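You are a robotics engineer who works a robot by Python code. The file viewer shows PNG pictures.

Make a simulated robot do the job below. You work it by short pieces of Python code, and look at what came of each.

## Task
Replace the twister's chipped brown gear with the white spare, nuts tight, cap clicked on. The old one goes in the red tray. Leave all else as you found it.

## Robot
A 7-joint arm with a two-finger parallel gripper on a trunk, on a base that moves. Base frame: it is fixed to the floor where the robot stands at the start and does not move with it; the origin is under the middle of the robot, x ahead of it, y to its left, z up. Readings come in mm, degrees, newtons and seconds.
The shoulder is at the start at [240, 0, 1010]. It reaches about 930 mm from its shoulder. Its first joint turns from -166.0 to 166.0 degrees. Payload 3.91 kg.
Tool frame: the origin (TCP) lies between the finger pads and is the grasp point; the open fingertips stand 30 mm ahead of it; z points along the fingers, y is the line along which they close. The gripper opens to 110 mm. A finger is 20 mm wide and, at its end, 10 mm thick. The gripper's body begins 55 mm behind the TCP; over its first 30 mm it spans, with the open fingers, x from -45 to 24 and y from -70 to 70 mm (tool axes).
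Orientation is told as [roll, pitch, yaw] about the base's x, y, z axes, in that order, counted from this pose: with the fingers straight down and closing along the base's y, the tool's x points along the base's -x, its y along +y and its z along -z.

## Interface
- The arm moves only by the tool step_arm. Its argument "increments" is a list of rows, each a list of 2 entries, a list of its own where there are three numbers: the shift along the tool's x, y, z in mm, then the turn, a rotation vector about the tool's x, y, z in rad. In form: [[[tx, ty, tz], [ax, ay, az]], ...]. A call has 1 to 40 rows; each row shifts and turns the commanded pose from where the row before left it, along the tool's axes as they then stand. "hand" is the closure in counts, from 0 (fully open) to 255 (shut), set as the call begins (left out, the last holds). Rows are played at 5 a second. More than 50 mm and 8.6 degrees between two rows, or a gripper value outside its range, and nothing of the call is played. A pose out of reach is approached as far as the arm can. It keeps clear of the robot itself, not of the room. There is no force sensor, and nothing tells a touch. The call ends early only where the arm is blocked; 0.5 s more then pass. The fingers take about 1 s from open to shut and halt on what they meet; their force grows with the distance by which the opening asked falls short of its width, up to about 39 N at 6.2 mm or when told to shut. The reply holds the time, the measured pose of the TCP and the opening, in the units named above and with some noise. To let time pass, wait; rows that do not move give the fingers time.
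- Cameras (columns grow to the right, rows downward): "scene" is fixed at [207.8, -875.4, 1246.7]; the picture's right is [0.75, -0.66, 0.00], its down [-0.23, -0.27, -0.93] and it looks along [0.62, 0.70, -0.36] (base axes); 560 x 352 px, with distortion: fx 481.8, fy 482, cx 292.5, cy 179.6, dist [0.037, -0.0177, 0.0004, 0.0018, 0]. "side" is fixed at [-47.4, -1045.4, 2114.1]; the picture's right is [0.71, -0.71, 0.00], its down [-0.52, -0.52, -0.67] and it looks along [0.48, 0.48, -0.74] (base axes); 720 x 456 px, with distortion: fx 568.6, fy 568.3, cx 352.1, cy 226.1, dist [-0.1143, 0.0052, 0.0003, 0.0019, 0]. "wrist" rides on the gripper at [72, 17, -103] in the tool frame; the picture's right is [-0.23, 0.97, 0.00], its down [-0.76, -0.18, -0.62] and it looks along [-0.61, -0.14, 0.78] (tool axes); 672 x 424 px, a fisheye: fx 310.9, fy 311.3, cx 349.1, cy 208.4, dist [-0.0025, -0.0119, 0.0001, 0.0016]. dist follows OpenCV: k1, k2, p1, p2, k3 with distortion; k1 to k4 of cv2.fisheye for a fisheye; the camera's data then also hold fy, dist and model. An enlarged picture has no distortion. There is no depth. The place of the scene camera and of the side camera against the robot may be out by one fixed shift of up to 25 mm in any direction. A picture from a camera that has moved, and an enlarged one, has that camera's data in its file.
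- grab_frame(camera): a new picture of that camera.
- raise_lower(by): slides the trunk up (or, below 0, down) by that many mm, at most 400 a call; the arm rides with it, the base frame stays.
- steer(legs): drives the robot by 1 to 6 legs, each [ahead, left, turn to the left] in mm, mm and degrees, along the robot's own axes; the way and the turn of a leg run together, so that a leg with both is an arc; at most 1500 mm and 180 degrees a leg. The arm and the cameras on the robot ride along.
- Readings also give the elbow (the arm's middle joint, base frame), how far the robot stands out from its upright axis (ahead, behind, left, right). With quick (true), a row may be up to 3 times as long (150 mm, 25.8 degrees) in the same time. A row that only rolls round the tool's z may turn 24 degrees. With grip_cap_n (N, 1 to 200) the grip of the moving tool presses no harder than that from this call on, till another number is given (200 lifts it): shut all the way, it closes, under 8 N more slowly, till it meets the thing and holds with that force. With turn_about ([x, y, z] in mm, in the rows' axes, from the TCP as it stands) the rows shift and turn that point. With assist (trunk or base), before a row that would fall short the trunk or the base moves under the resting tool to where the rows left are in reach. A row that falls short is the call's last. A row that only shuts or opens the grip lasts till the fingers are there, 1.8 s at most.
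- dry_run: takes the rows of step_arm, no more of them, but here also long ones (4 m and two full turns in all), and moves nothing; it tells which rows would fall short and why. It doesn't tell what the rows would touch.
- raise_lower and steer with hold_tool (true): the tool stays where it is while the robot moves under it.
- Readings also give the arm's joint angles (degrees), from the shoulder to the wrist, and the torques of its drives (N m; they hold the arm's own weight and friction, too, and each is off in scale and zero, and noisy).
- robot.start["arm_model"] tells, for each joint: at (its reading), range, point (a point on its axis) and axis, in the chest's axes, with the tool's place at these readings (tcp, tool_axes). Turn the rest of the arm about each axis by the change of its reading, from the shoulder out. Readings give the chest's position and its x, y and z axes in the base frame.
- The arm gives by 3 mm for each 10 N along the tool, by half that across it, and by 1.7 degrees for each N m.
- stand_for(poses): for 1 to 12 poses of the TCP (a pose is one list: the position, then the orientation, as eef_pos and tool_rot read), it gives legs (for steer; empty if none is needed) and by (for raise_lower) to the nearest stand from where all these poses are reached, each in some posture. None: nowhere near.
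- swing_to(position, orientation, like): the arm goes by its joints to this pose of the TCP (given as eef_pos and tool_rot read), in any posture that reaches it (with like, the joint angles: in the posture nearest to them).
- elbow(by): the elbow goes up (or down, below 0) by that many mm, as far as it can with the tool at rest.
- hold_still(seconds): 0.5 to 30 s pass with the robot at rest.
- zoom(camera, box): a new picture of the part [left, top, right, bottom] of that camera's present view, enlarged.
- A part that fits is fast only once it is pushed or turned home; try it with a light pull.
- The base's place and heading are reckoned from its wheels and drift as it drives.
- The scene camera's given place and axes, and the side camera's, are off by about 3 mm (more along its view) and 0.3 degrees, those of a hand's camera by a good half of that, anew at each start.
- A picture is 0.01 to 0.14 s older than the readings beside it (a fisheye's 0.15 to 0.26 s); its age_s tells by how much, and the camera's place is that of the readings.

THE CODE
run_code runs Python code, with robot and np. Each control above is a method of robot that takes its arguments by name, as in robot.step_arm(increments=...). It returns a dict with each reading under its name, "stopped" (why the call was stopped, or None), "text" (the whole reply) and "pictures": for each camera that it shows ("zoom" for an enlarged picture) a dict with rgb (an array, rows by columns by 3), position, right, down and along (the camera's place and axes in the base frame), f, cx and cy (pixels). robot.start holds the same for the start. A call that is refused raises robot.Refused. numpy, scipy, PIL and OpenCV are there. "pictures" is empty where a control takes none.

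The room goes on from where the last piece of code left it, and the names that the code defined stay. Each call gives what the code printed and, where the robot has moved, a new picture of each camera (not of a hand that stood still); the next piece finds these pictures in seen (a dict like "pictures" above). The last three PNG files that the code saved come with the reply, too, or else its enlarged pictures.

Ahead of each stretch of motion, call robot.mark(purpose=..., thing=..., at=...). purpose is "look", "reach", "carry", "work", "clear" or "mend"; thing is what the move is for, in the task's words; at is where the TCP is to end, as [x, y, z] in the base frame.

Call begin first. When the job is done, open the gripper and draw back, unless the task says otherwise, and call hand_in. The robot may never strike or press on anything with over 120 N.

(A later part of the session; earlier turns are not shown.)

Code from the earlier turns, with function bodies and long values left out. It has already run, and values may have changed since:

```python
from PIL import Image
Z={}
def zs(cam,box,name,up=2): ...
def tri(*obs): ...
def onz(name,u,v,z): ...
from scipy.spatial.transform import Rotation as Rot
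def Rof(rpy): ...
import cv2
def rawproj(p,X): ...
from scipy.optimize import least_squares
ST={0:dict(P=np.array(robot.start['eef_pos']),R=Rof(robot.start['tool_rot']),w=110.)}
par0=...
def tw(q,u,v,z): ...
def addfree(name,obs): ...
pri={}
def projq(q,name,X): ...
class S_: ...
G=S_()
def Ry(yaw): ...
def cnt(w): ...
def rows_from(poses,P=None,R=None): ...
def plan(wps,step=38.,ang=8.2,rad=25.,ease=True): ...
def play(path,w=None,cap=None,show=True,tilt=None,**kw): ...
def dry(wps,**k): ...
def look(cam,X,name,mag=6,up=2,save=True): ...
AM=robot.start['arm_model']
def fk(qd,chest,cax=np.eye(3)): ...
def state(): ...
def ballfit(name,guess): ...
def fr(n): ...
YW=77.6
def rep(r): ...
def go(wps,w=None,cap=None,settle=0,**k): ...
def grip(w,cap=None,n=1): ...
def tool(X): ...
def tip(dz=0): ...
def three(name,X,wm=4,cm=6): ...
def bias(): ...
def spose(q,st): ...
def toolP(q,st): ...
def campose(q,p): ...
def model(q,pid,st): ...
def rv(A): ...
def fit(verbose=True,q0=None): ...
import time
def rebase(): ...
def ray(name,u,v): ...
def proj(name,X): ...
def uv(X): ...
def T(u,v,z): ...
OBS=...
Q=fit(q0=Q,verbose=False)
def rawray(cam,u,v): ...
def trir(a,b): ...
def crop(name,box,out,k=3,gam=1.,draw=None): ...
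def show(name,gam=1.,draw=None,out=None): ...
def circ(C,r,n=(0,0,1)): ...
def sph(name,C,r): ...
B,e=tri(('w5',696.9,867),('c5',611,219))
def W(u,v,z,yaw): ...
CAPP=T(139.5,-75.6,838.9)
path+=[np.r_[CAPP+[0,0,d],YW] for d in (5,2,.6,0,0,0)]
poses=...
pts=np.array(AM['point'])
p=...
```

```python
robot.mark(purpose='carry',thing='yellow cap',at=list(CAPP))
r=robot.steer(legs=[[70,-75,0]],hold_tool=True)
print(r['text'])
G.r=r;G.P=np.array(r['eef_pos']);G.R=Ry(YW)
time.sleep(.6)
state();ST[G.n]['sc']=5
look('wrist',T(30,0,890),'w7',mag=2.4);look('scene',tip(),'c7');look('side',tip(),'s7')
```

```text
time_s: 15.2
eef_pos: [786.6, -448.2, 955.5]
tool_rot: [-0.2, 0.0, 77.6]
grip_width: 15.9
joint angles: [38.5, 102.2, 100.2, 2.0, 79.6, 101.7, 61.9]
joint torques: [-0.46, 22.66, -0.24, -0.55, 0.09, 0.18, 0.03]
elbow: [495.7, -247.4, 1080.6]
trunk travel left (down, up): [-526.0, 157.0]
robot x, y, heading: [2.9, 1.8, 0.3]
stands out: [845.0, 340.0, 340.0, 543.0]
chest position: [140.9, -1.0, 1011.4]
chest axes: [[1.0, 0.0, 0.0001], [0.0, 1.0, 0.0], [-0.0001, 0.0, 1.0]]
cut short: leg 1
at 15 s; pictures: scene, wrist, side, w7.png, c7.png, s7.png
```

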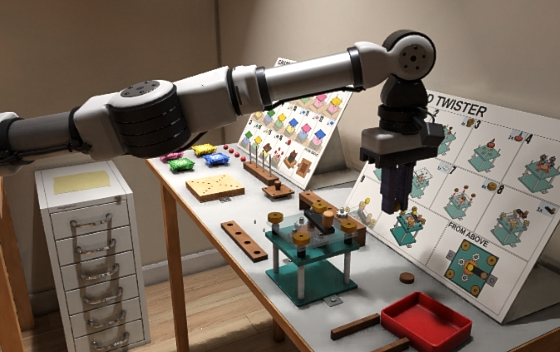

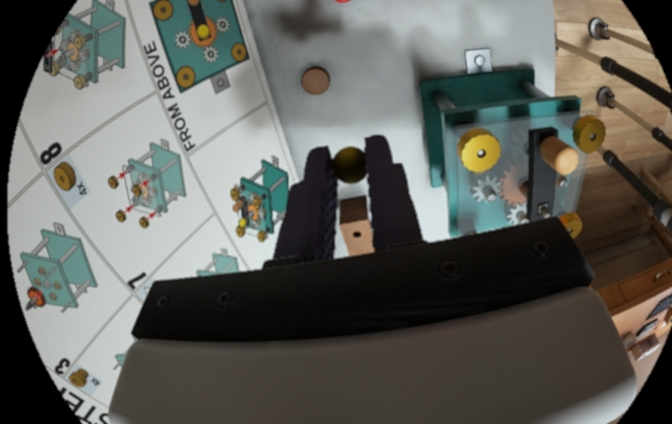

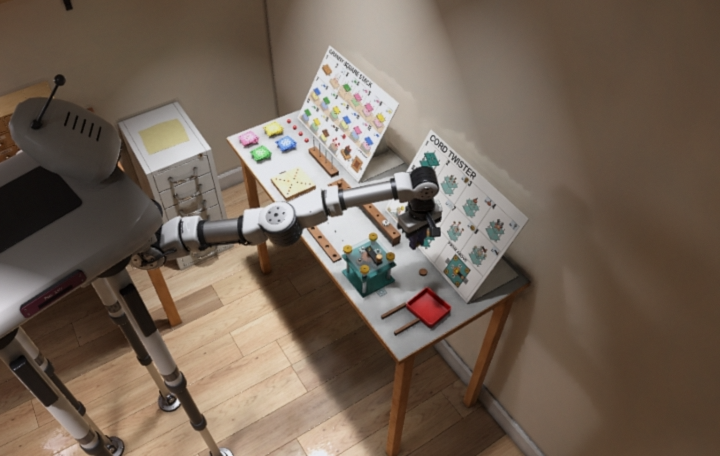

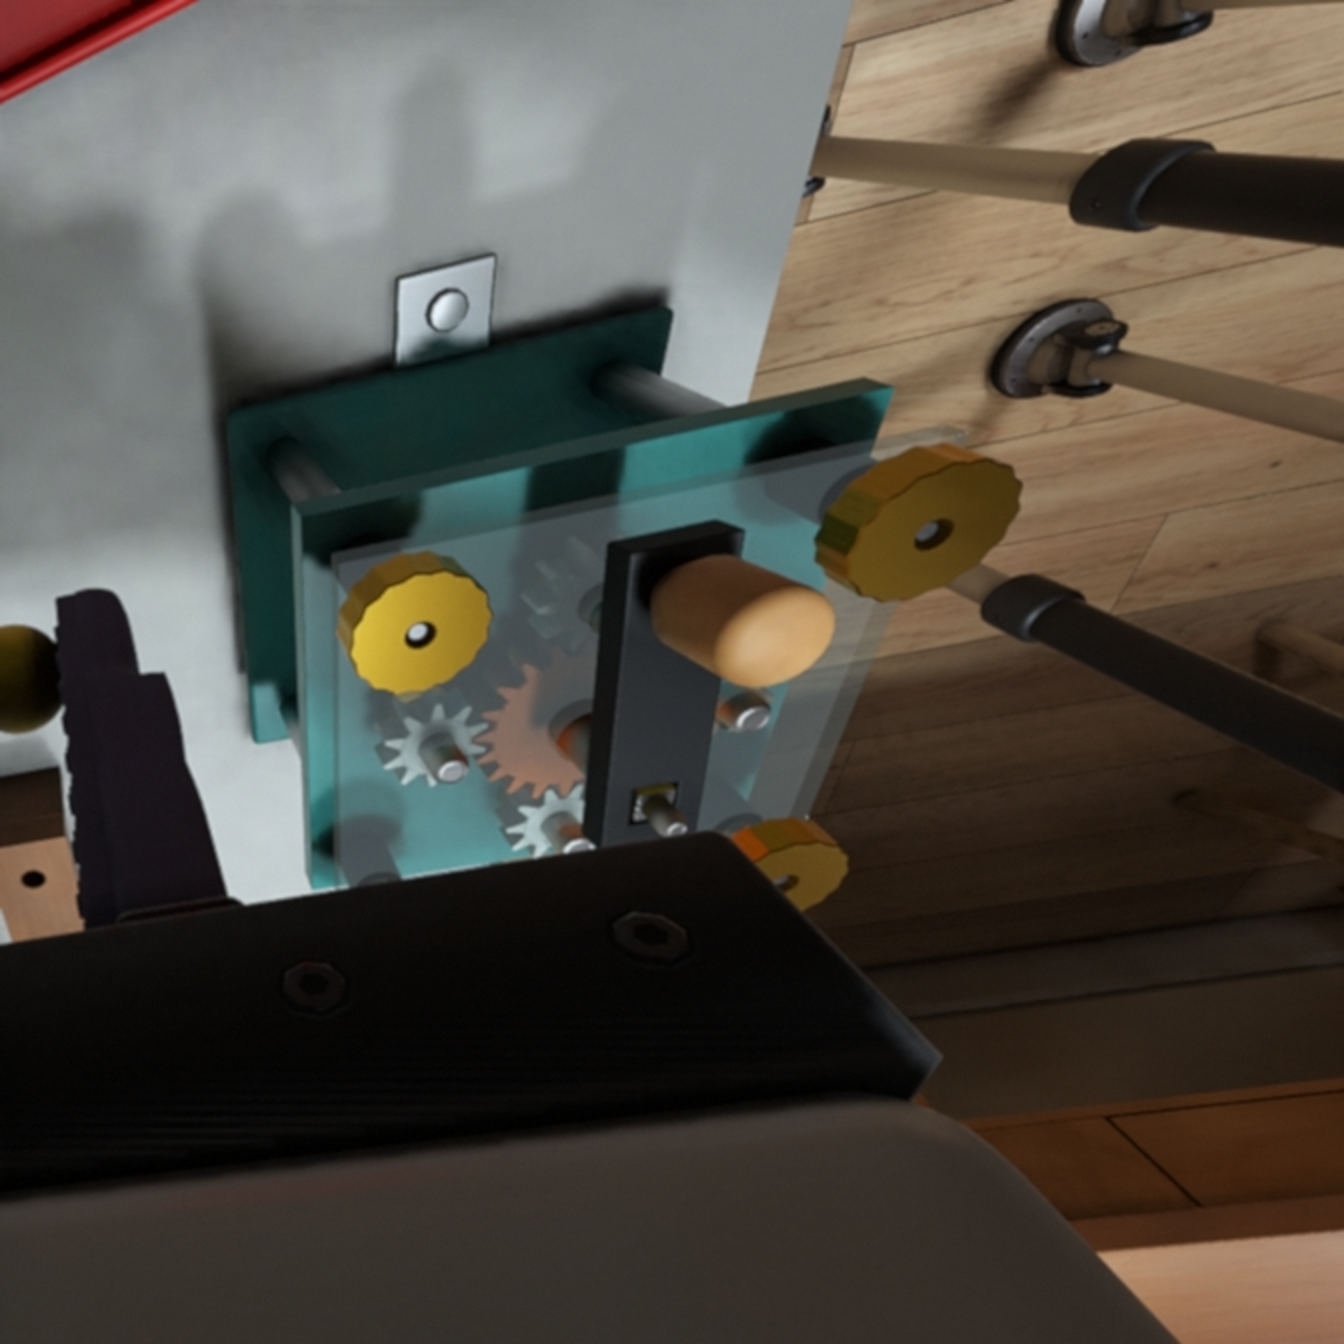

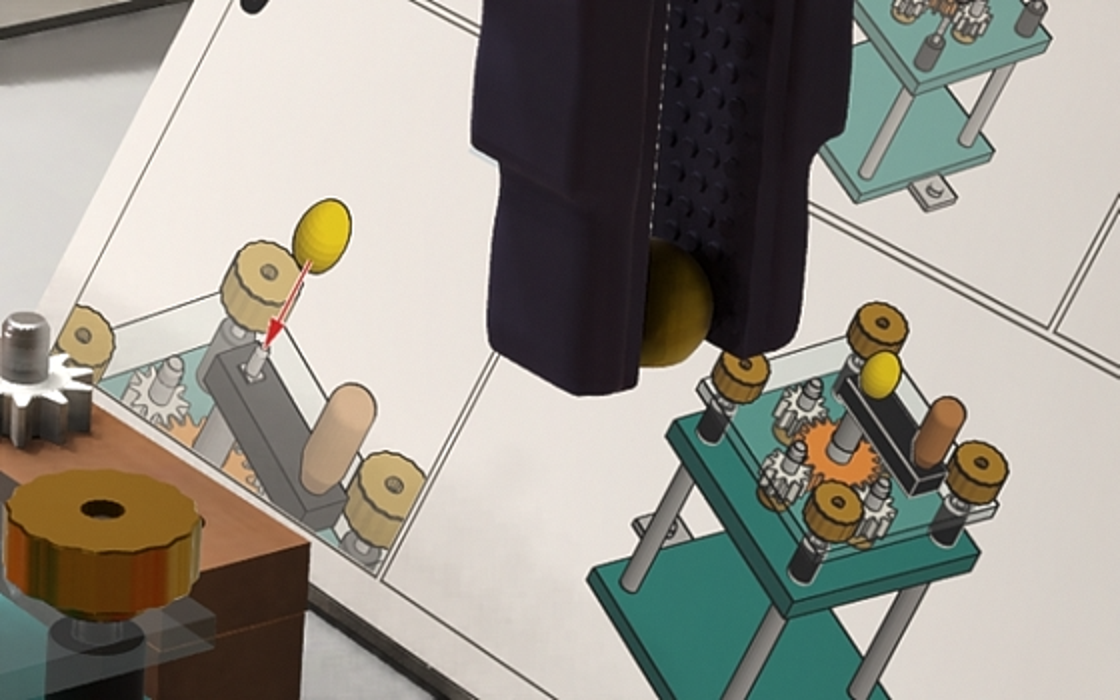

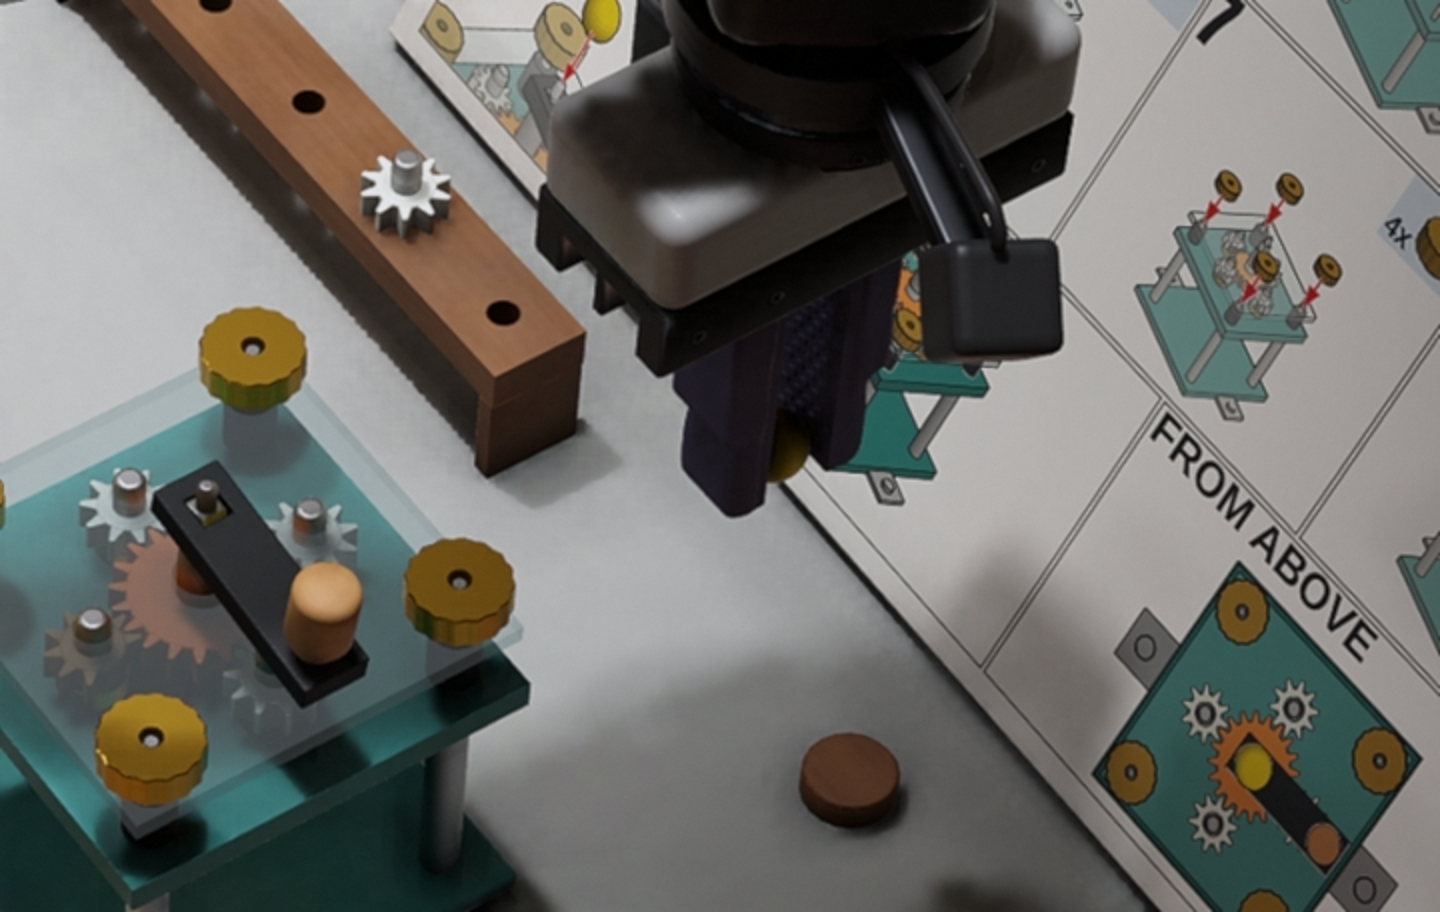

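```python
robot.mark(purpose='mend',thing='yellow cap',at=[762,-428,958])
go([(762,-428,958,YW)],step=20)
print(G.r['text'])
if G.r['joint angles'][3]>20:
    robot.mark(purpose='carry',thing='yellow cap',at=list(CAPP))
    r=robot.steer(legs=[[68,-76,0]],hold_tool=True)
    print(r['text']);G.r=r;rep(r)
```

```text
t 15.6 cmd [ 762. -428.  958.] 77.6 err [ 24.2 -19.9  -1.3] rot err [-0.02 -0.1   0.  ] w 15.9 
   q [38.9, 102.2, 100.3, 1.1, 79.7, 101.9, 62.3] tau [-0.4, 23.38, -0.12, -0.87, 0.1, 0.2, 0.06] chest z 1011.3
time_s: 15.6
eef_pos: [786.2, -447.9, 956.7]
tool_rot: [-0.1, 0.0, 77.6]
grip_width: 15.9
joint angles: [38.9, 102.2, 100.3, 1.1, 79.7, 101.9, 62.3]
joint torques: [-0.4, 23.38, -0.12, -0.87, 0.1, 0.2, 0.06]
elbow: [493.7, -250.2, 1079.9]
out of reach, approached as far as the arm can: row 1 (row 1: joint 4 at its end (1 is at the shoulder); short by 5.0 mm and 0.0 degrees)
joints allow a turn about the tool's z of: [120.0, -230.0]
trunk travel left (down, up): [-526.0, 157.0]
robot x, y, heading: [2.9, 1.8, 0.3]
stands out: [844.0, 340.0, 340.0, 543.0]
chest position: [141.0, -1.0, 1011.3]
chest axes: [[1.0, 0.0, 0.0], [0.0, 1.0, 0.0], [0.0, 0.0, 1.0]]
at 16 s; pictures: scene, wrist, side
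```

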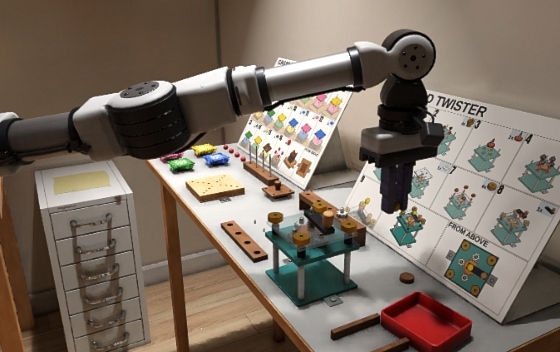

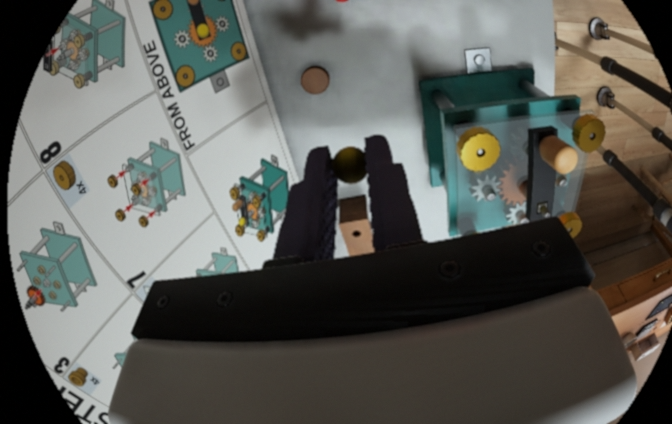

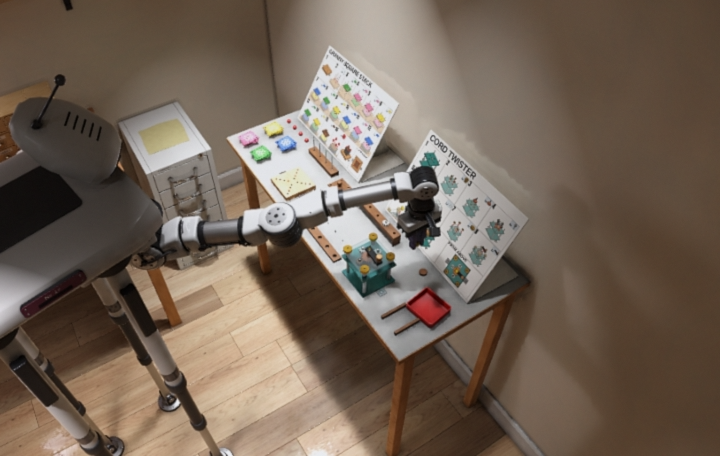

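```python
def fkT(qd,chest=None):
    chest=G.r['chest position'] if chest is None else chest
    Tm=np.eye(4)
    for a,a0,pt,ax in zip(qd,AM['at'],AM['point'],AM['axis']):
        ax=np.array(ax)/np.linalg.norm(ax);Rr=Rot.from_rotvec(ax*np.radians(a-a0)).as_matrix()
        A=np.eye(4);A[:3,:3]=Rr;A[:3,3]=np.array(pt)-Rr@pt;Tm=Tm@A
    return Tm[:3,:3]@AM['tcp']+Tm[:3,3]+chest,Tm[:3,:3]@np.array(AM['tool_axes']).T
q0=np.array(G.r['joint angles']);print(fkT(q0)[0])
tgt=np.array([762,-428,960.])
def f(q):
    p,R=fkT(q);return np.r_[p-tgt,10*rv(R@Ry(YW).T),.02*(q-q0)]
qs=least_squares(f,[20,105,97,40,77,99,45]).x;print(qs)
for t in np.linspace(0,1,9):
    p,R=fkT(q0+t*(qs-q0));print(uv(p),rv(R@Ry(YW).T))
```

```text
[ 785.81 -448.42  957.43]
[ 16.   106.19  95.33  45.64  74.69  97.54  40.51]
[113.09 -60.28 957.43] [ 0.11 -0.23  0.14]
[115.33 -60.97 958.09] [ 0.02 -0.22  0.11]
[115.93 -60.97 958.75] [-0.07 -0.2   0.08]
[114.9  -60.27 959.37] [-0.14 -0.18  0.06]
[112.24 -58.83 959.89] [-0.18 -0.15  0.03]
[107.94 -56.65 960.26] [-0.2  -0.12  0.01]
[102.04 -53.7  960.45] [-0.18 -0.08  0.  ]
[ 94.54 -49.97 960.38] [-0.12 -0.04 -0.  ]
[ 85.47 -45.44 960.  ] [0. 0. 0.]
at 16 s; pictures: none, as the robot has not moved
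```

```python
robot.mark(purpose='mend',thing='yellow cap',at=[762,-428,960])
r=robot.swing_to(position=[762,-428,960],orientation=[0,0,YW],like=[float(x) for x in qs])
print(r['text']);G.r=r;G.P=np.array([762,-428,960.]);G.R=Ry(YW);G.yaw=YW
if G.r['joint angles'][3]>25:
    robot.mark(purpose='carry',thing='yellow cap',at=list(CAPP))
    r=robot.steer(legs=[[68,-76,0]],hold_tool=True)
    print(r['text']);G.r=r;rep(r)
```

```text
time_s: 17.5
eef_pos: [761.3, -428.4, 960.1]
tool_rot: [0.1, 0.2, 77.6]
grip_width: 15.9
joint angles: [16.1, 106.6, 96.0, 45.3, 73.8, 97.4, 40.6]
joint torques: [-0.11, 21.03, -5.64, -1.6, 0.09, 0.1, 0.01]
elbow: [562.5, -132.2, 1108.3]
trunk travel left (down, up): [-526.0, 157.0]
robot x, y, heading: [2.9, 1.8, 0.3]
stands out: [821.0, 340.0, 340.0, 522.0]
chest position: [140.6, -1.0, 1009.6]
chest axes: [[1.0, 0.0, 0.0], [0.0, 1.0, 0.0001], [0.0, -0.0001, 1.0]]
time_s: 20.4
eef_pos: [761.4, -426.4, 959.7]
tool_rot: [0.0, 0.1, 77.6]
grip_width: 15.9
joint angles: [-4.5, 109.5, 89.4, 80.9, 70.7, 93.5, 25.2]
joint torques: [-0.88, 17.62, -8.56, -1.78, 0.0, 0.06, 0.0]
elbow: [650.9, -85.7, 1130.8]
trunk travel left (down, up): [-526.0, 156.0]
robot x, y, heading: [71.0, -74.3, -0.1]
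stands out: [753.0, 340.0, 340.0, 446.0]
chest position: [208.6, -75.7, 1010.8]
chest axes: [[1.0, -0.0011, 0.0001], [0.0011, 1.0, -0.0001], [-0.0001, 0.0001, 1.0]]
t 20.4 cmd [ 762. -428.  960.] 77.6 err [-0.6  1.6 -0.3] rot err [-0.1   0.02  0.  ] w 15.9 
   q [-4.5, 109.5, 89.4, 80.9, 70.7, 93.5, 25.2] tau [-0.88, 17.62, -8.56, -1.78, 0.0, 0.06, 0.0] chest z 1010.8
at 20 s; pictures: scene, wrist, side
```

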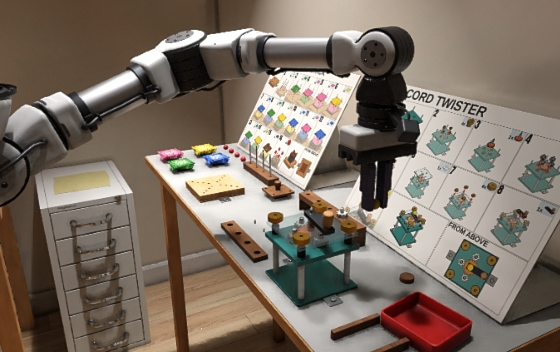

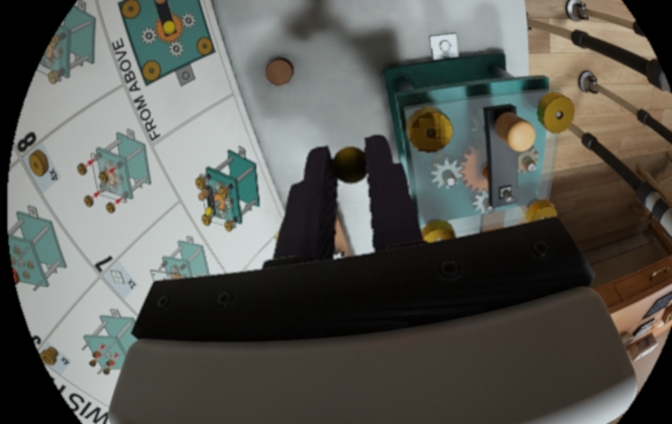

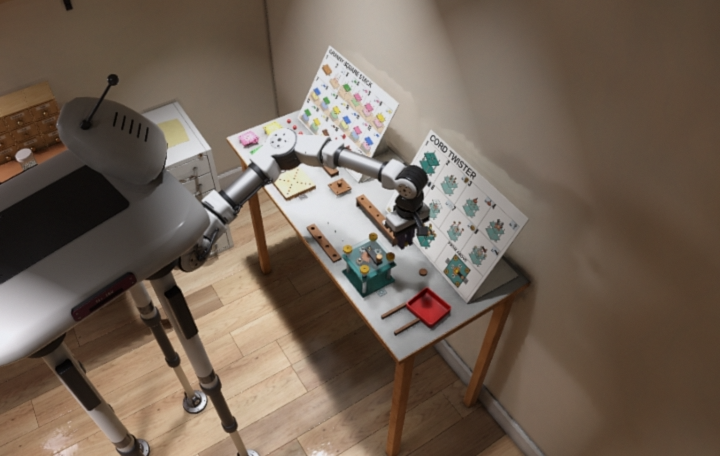

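```python
G.r=robot.hold_still(seconds=.5);rep(G.r)
state();ST[G.n]['sc']=5;print(G.n)
look('wrist',T(10,-20,890),'w8',mag=3);look('scene',tip(),'c8');look('side',tip(),'s8')
look('wrist',fr('puck'),'w8p',mag=4,save=False)
```

```text
t 20.9 cmd [ 762. -428.  960.] 77.6 err [-0.4  1.4 -0.4] rot err [-0.1   0.02  0.  ] w 15.9 
   q [-4.5, 109.5, 89.4, 80.9, 70.7, 93.5, 25.2] tau [-0.53, 17.22, -8.37, -2.09, 0.02, 0.09, 0.04] chest z 1010.8
8
at 21 s; pictures: scene, wrist, side, w8.png, c8.png, s8.png
```

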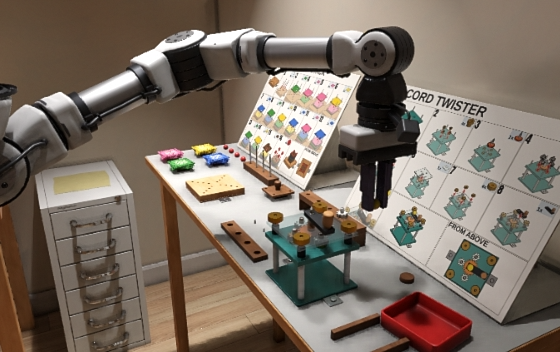

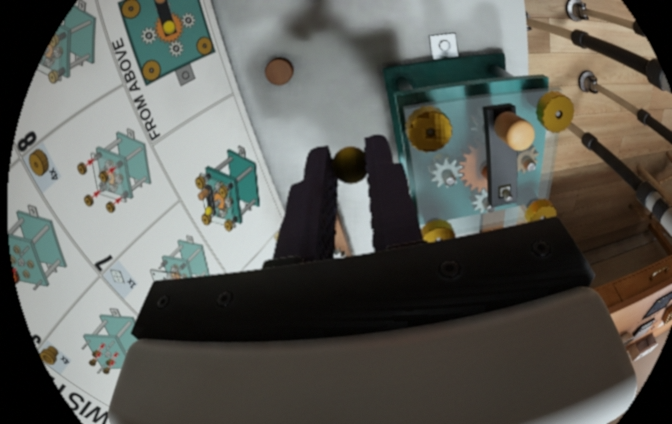

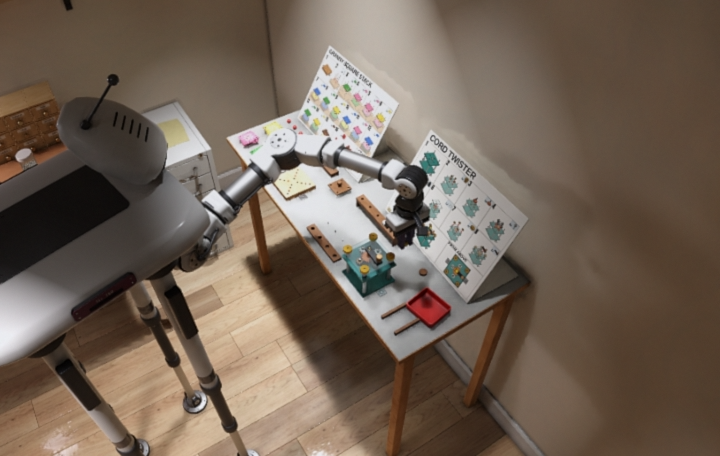

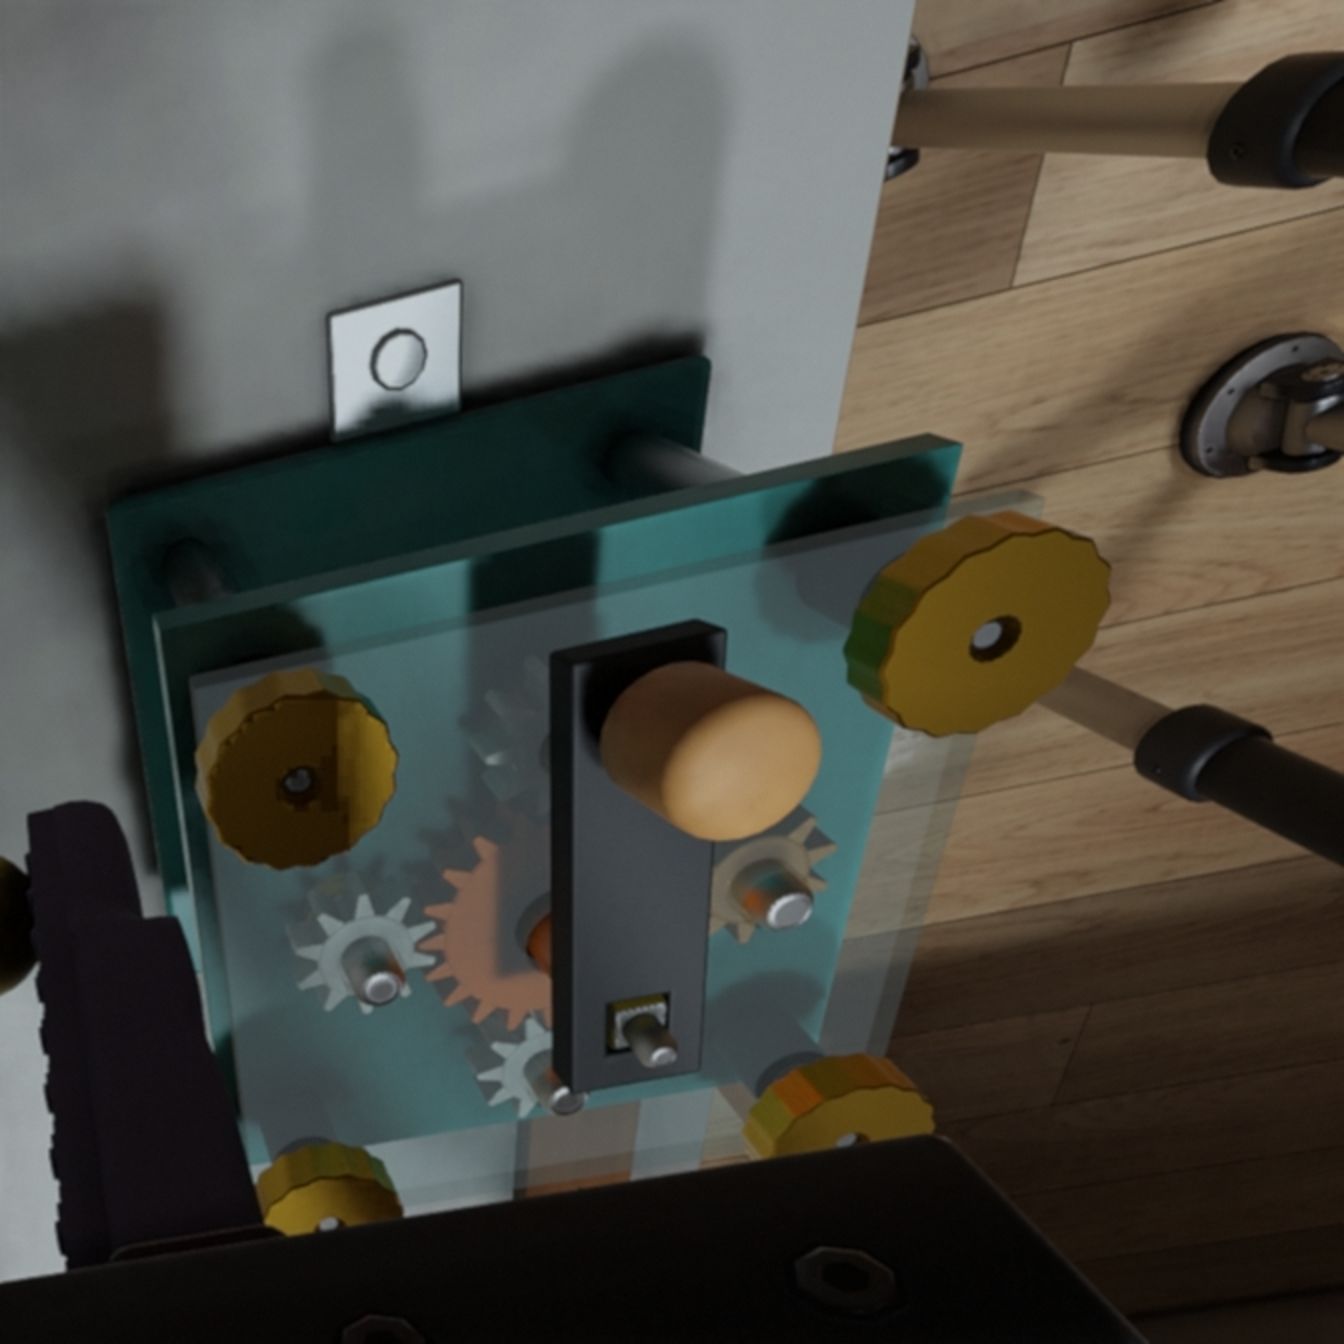

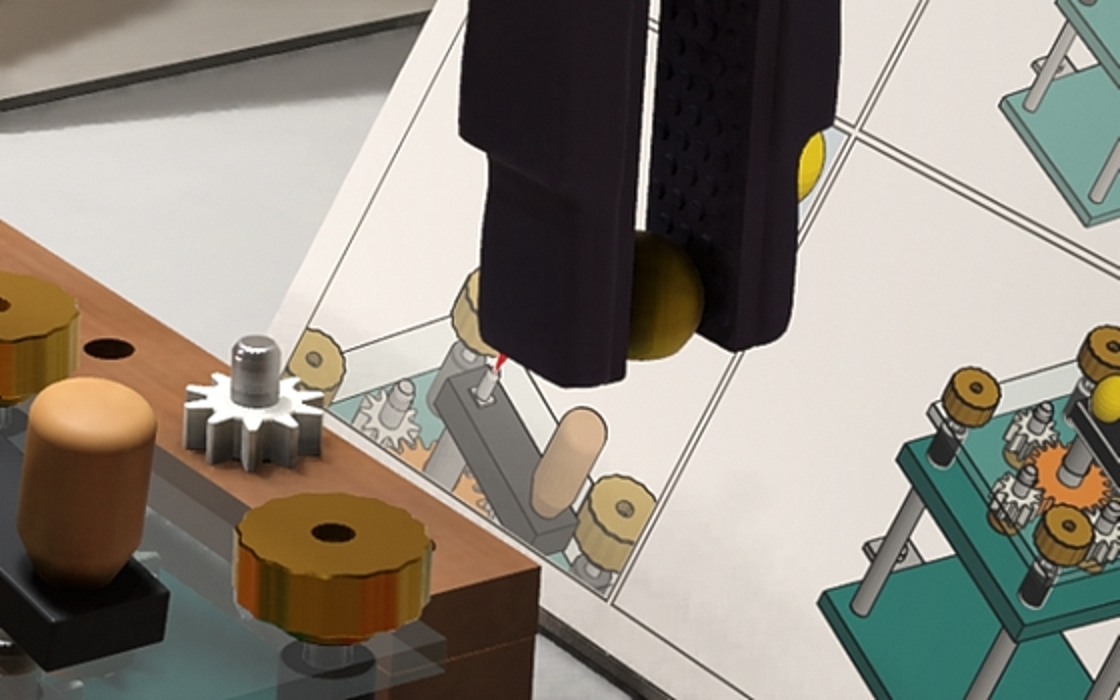

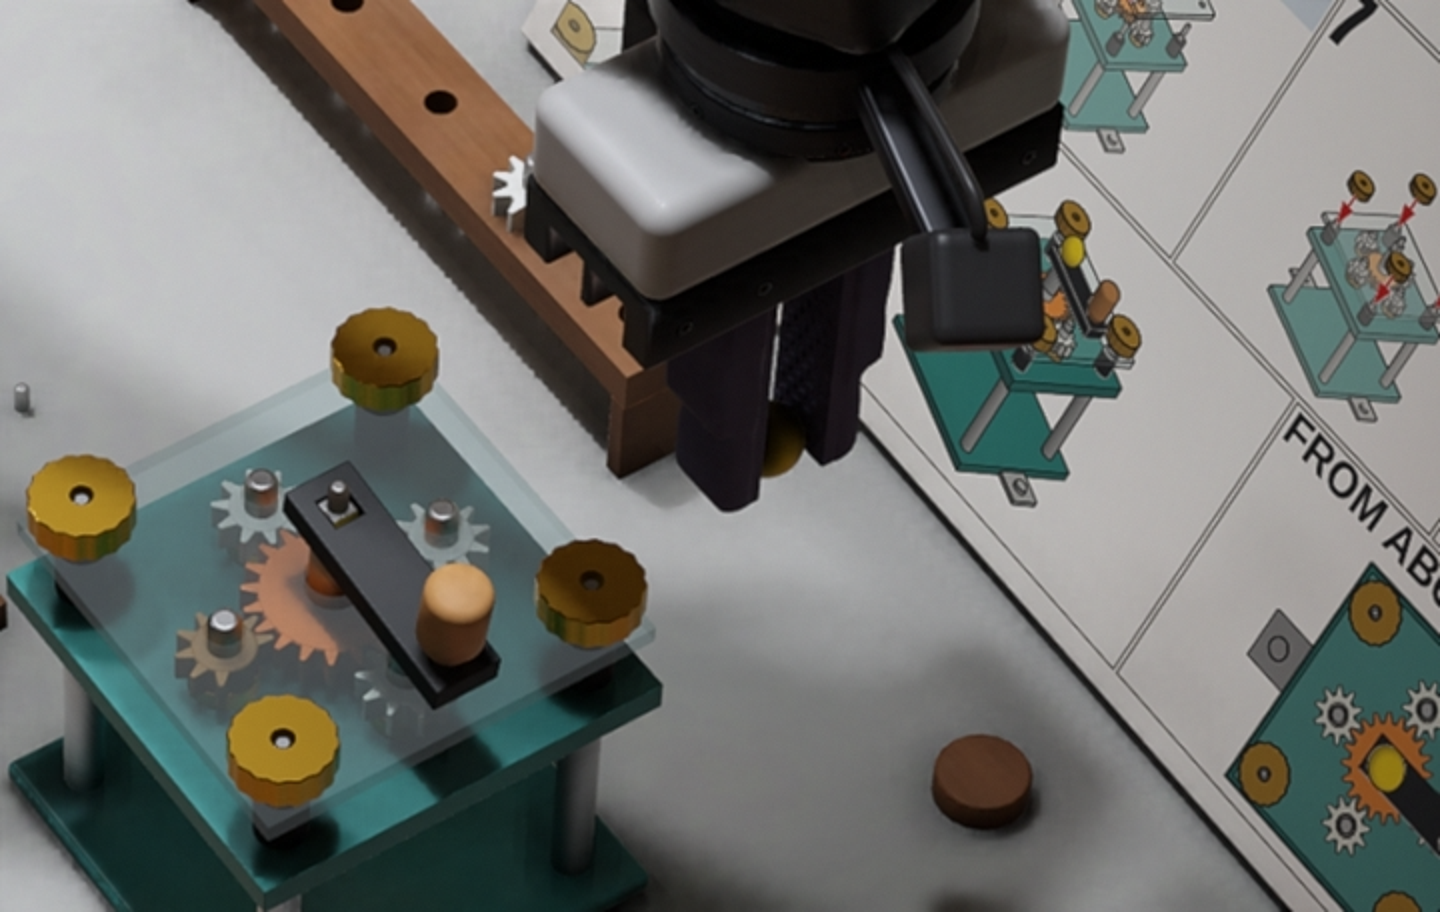

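```python
for k in ['o2_0','o2_1','o2_2','r2_0','r2_1','r2_2','d2_0','d2_1']: par0[k]=0.;Q[k]=0.
def g3(q,k): return np.array([q[f'{k}_{i}'] for i in range(3)])
def spose(q,st):
    S=ST[st]
    if f'P{st}_0' not in q:
        if st>=8: return S['Pc']+g3(q,'o2'),cv2.Rodrigues(np.radians(g3(q,'r2')))[0]@S['Rc']
        return S['Pc']+[q['ox'],q['oy'],q['oz']],S['Rc']
    return S['Pc']+[q[f'P{st}_{i}'] for i in range(3)],cv2.Rodrigues(np.radians([q[f'P{st}_{i}'] for i in range(3,6)]))[0]@S['Rc']
ST[8]['sc']=.4
def fit(verbose=True,q0=None,only=None):
    sts=sorted({Z[o[0]]['st'] for o in OBS if Z[o[0]]['cam']=='wrist' or o[3].startswith('tip')})
    for st in sts:
        for i in range(6): par0.setdefault(f'P{st}_{i}',0.)
    keys=list(par0);q0=q0 or {}
    def res(x):
        q=dict(zip(keys,x));o=[];cp={}
        for n,u,v,pid in OBS:
            p=Z[n];k=(p['cam'],p['st'] if p['cam']=='wrist' else 0)
            if k not in cp: cp[k]=campose(q,p)
            C,M=cp[k];r=(model(q,pid,p['st'])-C)@M;up=p['up']
            sg=up*.6*(2.5 if pid.startswith('tip') and p['cam']=='wrist' else 1.5 if pid.startswith('tip') else 1)*(1.5 if n in('w0','w_f0','c1','s1') else 1)
            o+=[((p['cx']+p['f']*r[0]/r[2]+.5)*up-.5-u)/sg,((p['cy']+p['f']*r[1]/r[2]+.5)*up-.5-v)/sg]
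        cg=np.array([q['cg0'],q['cg1'],q['cg2']])
        for st in sts:
            S=ST[st];P,R=spose(q,st)
            if st<8:
                o+=list((P-S['P'])/.8)+list((P+R@cg-S['C'])/.8)+list((P-S['Pc']-[q['ox'],q['oy'],q['oz']])/S.get('sc',.4))
                o+=list(rv(R@S['Rc'].T)/.15)+list(rv(R@S['R'].T)/.15)
            else:
                d=np.array([q['d2_0'],q['d2_1'],0])
                o+=list((P-S['P']-d)/.8)+list((P+R@cg-S['C']-d)/.8)+list((P-S['Pc']-g3(q,'o2'))/S.get('sc',.4))
                o+=list((rv(R@S['Rc'].T)-g3(q,'r2'))/(.1*S.get('sc',.4)/.4))+list(rv(R@S['R'].T)/[.15,.15,.6])
        o+=[q[k]/s for k,s in pri.items()]+[(q['tipx']-9.8)/.4,(q['tipz']-30)/.3,(q['tipy']-.5)/.5]+list((cg-[72,17,-103])/.3)
        return np.array(o)
    s=least_squares(res,[q0.get(k,par0[k]) for k in keys],loss='soft_l1',f_scale=1.5,x_scale='jac',ftol=1e-5)
    q=dict(zip(keys,s.x))
    if verbose:
        print({k:round(float(q[k]),2) for k in keys if k[0]!='P' and k[-2:] not in('_x','_y','_z')})
        for st in sts: print(st,'pose-cmd',np.array([q[f'P{st}_{i}'] for i in range(6)]),'read-pose',ST[st]['P']-toolP(q,st))
        r=s.fun
        for i,o in enumerate(OBS):
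            if np.hypot(*r[2*i:2*i+2])>2.5: print(o,r[2*i:2*i+2])
    return q
OBS+=[('w8',995,638,'nut:NR'),('w8',299,780,'nut:FR'),('w8',793,911,'gear:N'),('w8',380,990,'gear:F'),('w8',663,1055,'free:pintop'),
('w8',963,445,'plt:NR'),('w8',932,433,'plb:NR'),('w8',161,630,'plt:FR'),('w8',462,280,'free:tabc'),('w8',328,315,'free:tabd'),('w8',1043,500,'lidt:NR'),('w8',194,689,'lidt:FR'),
('c8',625,379,'tip:1:1'),('c8',733,352,'tip:1:-1'),('s8',758,503,'tip:1:1'),('s8',822,466,'tip:1:-1')]
Q=fit(q0=Q)
print(uv(fr('puck')),uv(fr('pintop')))
```

```text
{'cx': 688.13, 'cy': -367.15, 'yaw': -12.68, 's': 41.6, 'znut': 913.52, 'lid': 47.25, 'zlt': 908.22, 'zlb': 945.72, 'pl': 54.39, 'zpt': 879.97, 'zpb': 872.85, 'g': 29.73, 'zg': 904.58, 'zct': 921.81, 'zcb': 914.76, 'cw': 8.98, 'c0': 10.59, 'c1': 51.33, 'cyaw': -0.29, 'tipx': 9.74, 'tipz': 30.03, 'scene_t0': 0.38, 'scene_r0': 0.99, 'scene_t1': 7.04, 'scene_r1': 0.59, 'scene_t2': 0.89, 'scene_r2': -0.75, 'side_t0': -1.22, 'side_r0': -0.05, 'side_t1': -3.42, 'side_r1': 0.35, 'side_t2': -2.07, 'side_r2': -0.08, 'sh0': -6.34, 'wrist_t0': 0.28, 'wrist_r0': -0.01, 'sh1': 14.61, 'wrist_t1': -0.55, 'wrist_r1': -0.59, 'sh2': -12.18, 'wrist_t2': -2.79, 'wrist_r2': 0.07, 'tipy': 1.21, 'lidv': 54.22, 'ctilt': -3.45, 'ox': 0.08, 'oy': -0.14, 'oz': -0.31, 'cg0': 72.22, 'cg1': 17.05, 'cg2': -102.87, 'o2_0': -0.4, 'o2_1': -1.41, 'o2_2': 1.76, 'r2_0': -0.19, 'r2_1': -0.14, 'r2_2': -0.41, 'd2_0': -0.24, 'd2_1': -2.0}
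0 pose-cmd [-0.28  0.63 -0.85 -0.04 -0.26  0.15] read-pose [0.6  0.8  1.49]
1 pose-cmd [ 0.28  0.41 -0.21  0.11 -0.1   0.02] read-pose [ 0.75 -0.68 -0.15]
2 pose-cmd [ 0.2  -0.02 -0.41  0.04  0.   -0.03] read-pose [ 0.72 -0.05  0.45]
3 pose-cmd [ 0.17 -0.18 -0.18  0.11  0.02 -0.01] read-pose [-0.22 -0.5   0.54]
5 pose-cmd [-0.12 -0.43 -0.27 -0.06 -0.13 -0.15] read-pose [-0.23  0.65  0.23]
8 pose-cmd [-0.4  -1.41  1.76 -0.19 -0.14 -0.41] read-pose [-0.    2.81 -2.16]
('k1', 264, 108, 'nut:NL') [-312.28  258.04]
('k1', 826, 566, 'nut:NR') [-212.41  333.63]
('k2', 425, 89, 'nut:FL') [ 5.91 -3.89]
('k2', 1048, 503, 'nut:FR') [ 3.34 -8.88]
('k3', 178, 427, 'nut:NL') [ 3.98 -2.05]
('k3', 588, 920, 'nut:NR') [ 2.11 -2.69]
('k1', 72, 246, 'lidt:NL') [-324.6   227.81]
('k1', 73, 301, 'lidb:NL') [-324.91    0.42]
('k1', 765, 846, 'lidt:NR') [-186.52  330.75]
('k1', 766, 906, 'lidb:NR') [-180.67   79.35]
('k2', 1255, 694, 'lidt:FR') [-14.54 -38.58]
('k2', 1252, 753, 'lidb:FR') [   0.35 -265.88]
('k3', 47, 480, 'lidt:NL') [ 16.33 -33.06]
('k3', 560, 1131, 'lidb:NR') [  25.2  -126.12]
('k3', 1344, 697, 'lidt:FR') [-10.48  -5.86]
('k1', 42, 482, 'plt:NL') [-355.27  325.69]
('k1', 45, 569, 'plb:NL') [-355.98  340.21]
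('k2', 1279, 952, 'plt:FR') [-0.38 -6.3 ]
('k2', 1274, 1041, 'plb:FR') [-0.87 -6.75]
('k3', 27, 592, 'plt:NL') [ 2.89 -3.35]
('k3', 549, 1237, 'plt:NR') [ 1.85 -3.91]
('k3', 549, 1274, 'plb:NR') [ 1.32 -3.2 ]
('k1', 680, 404, 'gear:N') [-240.2   309.79]
('k1', 834, 165, 'gear:L') [-213.97  271.69]
('k3', 468, 679, 'gear:N') [ 3.07 -3.5 ]
('k3', 545, 396, 'gear:L') [ 2.78 -2.06]
('k2', 74, 243, 'crank:-1:0:t') [ 3.56 -0.43]
('k2', 74, 329, 'crank:-1:0:b') [2.61 0.44]
('k2', 526, 616, 'crank:-1:1:t') [ 2.6 -1. ]
('k2', 524, 712, 'crank:-1:1:b') [ 1.78 -2.25]
('k2', 742, 562, 'crank:1:1:t') [4.11 0.31]
('k2', 738, 654, 'crank:1:1:b') [3.84 0.35]
('k3', 586, 428, 'crank:-1:0:t') [-1.81  2.52]
('k3', 893, 812, 'crank:-1:1:t') [-1.69  3.67]
('k3', 1025, 745, 'crank:1:1:t') [-0.33  3.37]
('k3', 892, 848, 'crank:-1:1:b') [-2.28  5.33]
('c_f0', 388, 531, 'tip:1:1') [ 8.05 -2.23]
('c_f0', 494, 517, 'tip:-1:1') [ 7.29 -1.88]
('s_f0', 412, 519, 'tip:1:1') [-3.68  1.78]
('c1', 750, 227, 'tip:1:-1') [2.68 0.72]
('s_tray', 318, 414, 'free:tabc') [-1.28  3.37]
('c_tray', 135, 353, 'free:tabc') [-0.25 -2.91]
('s_tray', 384, 378, 'free:tabd') [0.37 3.05]
('w2n', 1277, 232, 'lidt:NR') [-34.   -2.4]
('w2n', 859, 376, 'crank:-1:1:t') [1.13 4.83]
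('c1', np.float64(594.2395630869195), np.float64(442.5678278607726), 'free:cap') [ 3.8  -0.35]
('c_tw', np.float64(522.3013330601101), np.float64(149.9173898409218), 'free:cap') [ 5.79 -0.11]
('s_tw', np.float64(679.6042350529758), np.float64(335.0084563377915), 'free:cap') [-0.58  3.49]
('w3n', 397, 456, 'plt:FR') [ 1.77 -1.8 ]
('w3n', 1194, 281, 'lidt:NR') [-25.9   -1.07]
('s3', 736, 528, 'tip:1:1') [-2.48  0.49]
('w5', 11, 178, 'nut:FR') [-5.62 -0.9 ]
('c5', 591, 301, 'tip:1:1') [ 2.67 -0.74]
('c5', 708, 274, 'tip:1:-1') [4.68 0.74]
('w5', 691, 683, 'free:pintop') [3.19 0.08]
('c5', 608, 408, 'free:pintop') [ 5.11 -2.33]
('w8', 299, 780, 'nut:FR') [1.38 4.49]
('w8', 380, 990, 'gear:F') [ 3.29 -1.7 ]
('w8', 663, 1055, 'free:pintop') [-6.73 -1.37]
('w8', 963, 445, 'plt:NR') [ 0.46 -3.04]
('w8', 462, 280, 'free:tabc') [-4.67  0.99]
('w8', 1043, 500, 'lidt:NR') [2.83 5.94]
('w8', 194, 689, 'lidt:FR') [39.77 -0.32]
[140.25 -75.13 811.08] [ -0.17   0.73 930.02]
at 21 s; pictures: none, as the robot has not moved
```

```python
crop('c_tw',[0,160,540,700],'k1',2)
import os
Qi=dict(Q);Qi.update(cx=688.27,cy=-365.3,yaw=-12.38,s=42.06,znut=910.6,lid=52.94,lidv=52.94,zlt=897.4,zlb=892.7,zpt=877,zpb=869.8,zg=901.4)
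for k in pri: Qi[k]=0.
Q=fit(q0=Qi)
print(uv(fr('puck')),uv(fr('pintop')))
for n in ['k1','k2','k3']:
    if os.path.exists(n+'.png'): os.remove(n+'.png')
```

```text
{'cx': 688.29, 'cy': -365.25, 'yaw': -12.39, 's': 42.07, 'znut': 910.51, 'lid': 52.96, 'zlt': 897.27, 'zlb': 892.67, 'pl': 54.92, 'zpt': 877.05, 'zpb': 869.85, 'g': 30.06, 'zg': 901.31, 'zct': 921.86, 'zcb': 914.77, 'cw': 8.85, 'c0': 9.08, 'c1': 52.56, 'cyaw': -0.22, 'tipx': 9.69, 'tipz': 30.01, 'scene_t0': -0.32, 'scene_r0': 0.19, 'scene_t1': 1.48, 'scene_r1': -0.04, 'scene_t2': 3.84, 'scene_r2': 0.03, 'side_t0': 0.21, 'side_r0': -0.16, 'side_t1': -0.06, 'side_r1': -0.09, 'side_t2': -3.04, 'side_r2': 0.08, 'sh0': 3.51, 'wrist_t0': -0.93, 'wrist_r0': 0.01, 'sh1': 10.46, 'wrist_t1': -0.73, 'wrist_r1': -0.12, 'sh2': -7.85, 'wrist_t2': -1.17, 'wrist_r2': 0.1, 'tipy': 0.96, 'lidv': 52.88, 'ctilt': -3.49, 'ox': -0.05, 'oy': 0.02, 'oz': -0.21, 'cg0': 72.22, 'cg1': 17.08, 'cg2': -102.9, 'o2_0': 0.66, 'o2_1': -0.57, 'o2_2': -0.07, 'r2_0': -0.01, 'r2_1': 0.12, 'r2_2': -0.0, 'd2_0': 1.26, 'd2_1': -1.45}
0 pose-cmd [-0.12  0.6   0.67  0.08  0.   -0.11] read-pose [ 0.45  0.84 -0.03]
1 pose-cmd [ 0.52 -0.01 -0.38  0.08 -0.09  0.01] read-pose [ 0.51 -0.25  0.02]
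2 pose-cmd [ 0.13  0.19 -0.3   0.05 -0.05 -0.01] read-pose [ 0.8  -0.26  0.34]
3 pose-cmd [-0.17  0.11 -0.16  0.11 -0.02  0.02] read-pose [ 0.12 -0.79  0.52]
5 pose-cmd [-0.19 -0.37 -0.24  0.05 -0.1  -0.  ] read-pose [-0.17  0.58  0.2 ]
8 pose-cmd [ 0.66 -0.57 -0.07 -0.01  0.12 -0.  ] read-pose [-1.06  1.97 -0.33]
('w2n', 859, 376, 'crank:-1:1:t') [-1.09  2.52]
('w5', 11, 178, 'nut:FR') [-5.2  -0.15]
('w8', 299, 780, 'nut:FR') [1.92 4.43]
('w8', 793, 911, 'gear:N') [-3.29  1.46]
[139.59 -75.52 807.55] [  0.04  -0.65 929.37]
at 21 s; pictures: none, as the robot has not moved
```

```python
def rebase2(rot=False):
    o=g3(Q,'o2');G.P=G.P+o
    dR=cv2.Rodrigues(np.radians(g3(Q,'r2')))[0]
    if rot: G.R=dR@G.R
    for st,S in ST.items():
        if st<8: continue
        S['Pc']=S['Pc']+o
        if f'P{st}_0' in Q:
            for i in range(3): Q[f'P{st}_{i}']-=o[i]
    for i in range(3): Q[f'o2_{i}']=0.
rebase2()
def bias(): return -np.array([Q['d2_0'],Q['d2_1'],0])
def play(path,w=None,cap=None,show=True,tilt=None,**kw):
    for i in range(0,len(path),40):
        seg=path[i:i+40]
        poses=[(np.array(p[:3],float),Ry(p[3]) if tilt is None else tilt@Ry(p[3])) for p in seg]
        a=dict(increments=rows_from(poses),**kw)
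        d=robot.dry_run(increments=a['increments'])
        if 'every row is in reach' not in d['text']: raise RuntimeError(d['text'])
        if w is not None: a['hand']=cnt(w)
        if cap is not None: a['grip_cap_n']=cap
        r=robot.step_arm(**a)
        G.P,G.R=poses[-1];G.yaw=float(seg[-1][3]);G.r=r
        G.log.append((G.P.copy(),G.yaw,{k:v for k,v in r.items() if k not in('pictures','text')}))
        if show: rep(r)
        if r['stopped'] or 'out of reach' in r['text'] or 'blocked' in r['text']: raise RuntimeError(r['text'])
    return r
def land(X,yaw,ds=(5,2,.6,0,0,0)): return [np.r_[np.array(X)+[0,0,d],yaw] for d in ds]
CAPP=T(139.5,-75.6,838.9)
robot.mark(purpose='carry',thing='yellow cap',at=list(CAPP))
path=plan([W(139.5,-75.6,925,YW),W(139.5,-75.6,848,YW)],rad=35)[:-1]+land(CAPP,YW)
play(path)
three('9',CAPP+[0,0,-25])
```

```text
t 23.4 cmd [ 808.33 -469.02  838.9 ] 77.6 err [1.44 0.57 1.4 ] rot err [-0.1   0.02  0.  ] w 15.9 
   q [4.3, 98.9, 97.9, 68.3, 78.6, 86.0, 30.8] tau [-0.49, 19.98, -8.09, -1.09, 0.0, 0.12, 0.02] chest z 1010.8
true tool [ 808.33 -469.02  838.9 ]
at 23 s; pictures: scene, wrist, side, c9.png, s9.png, w9.png
```

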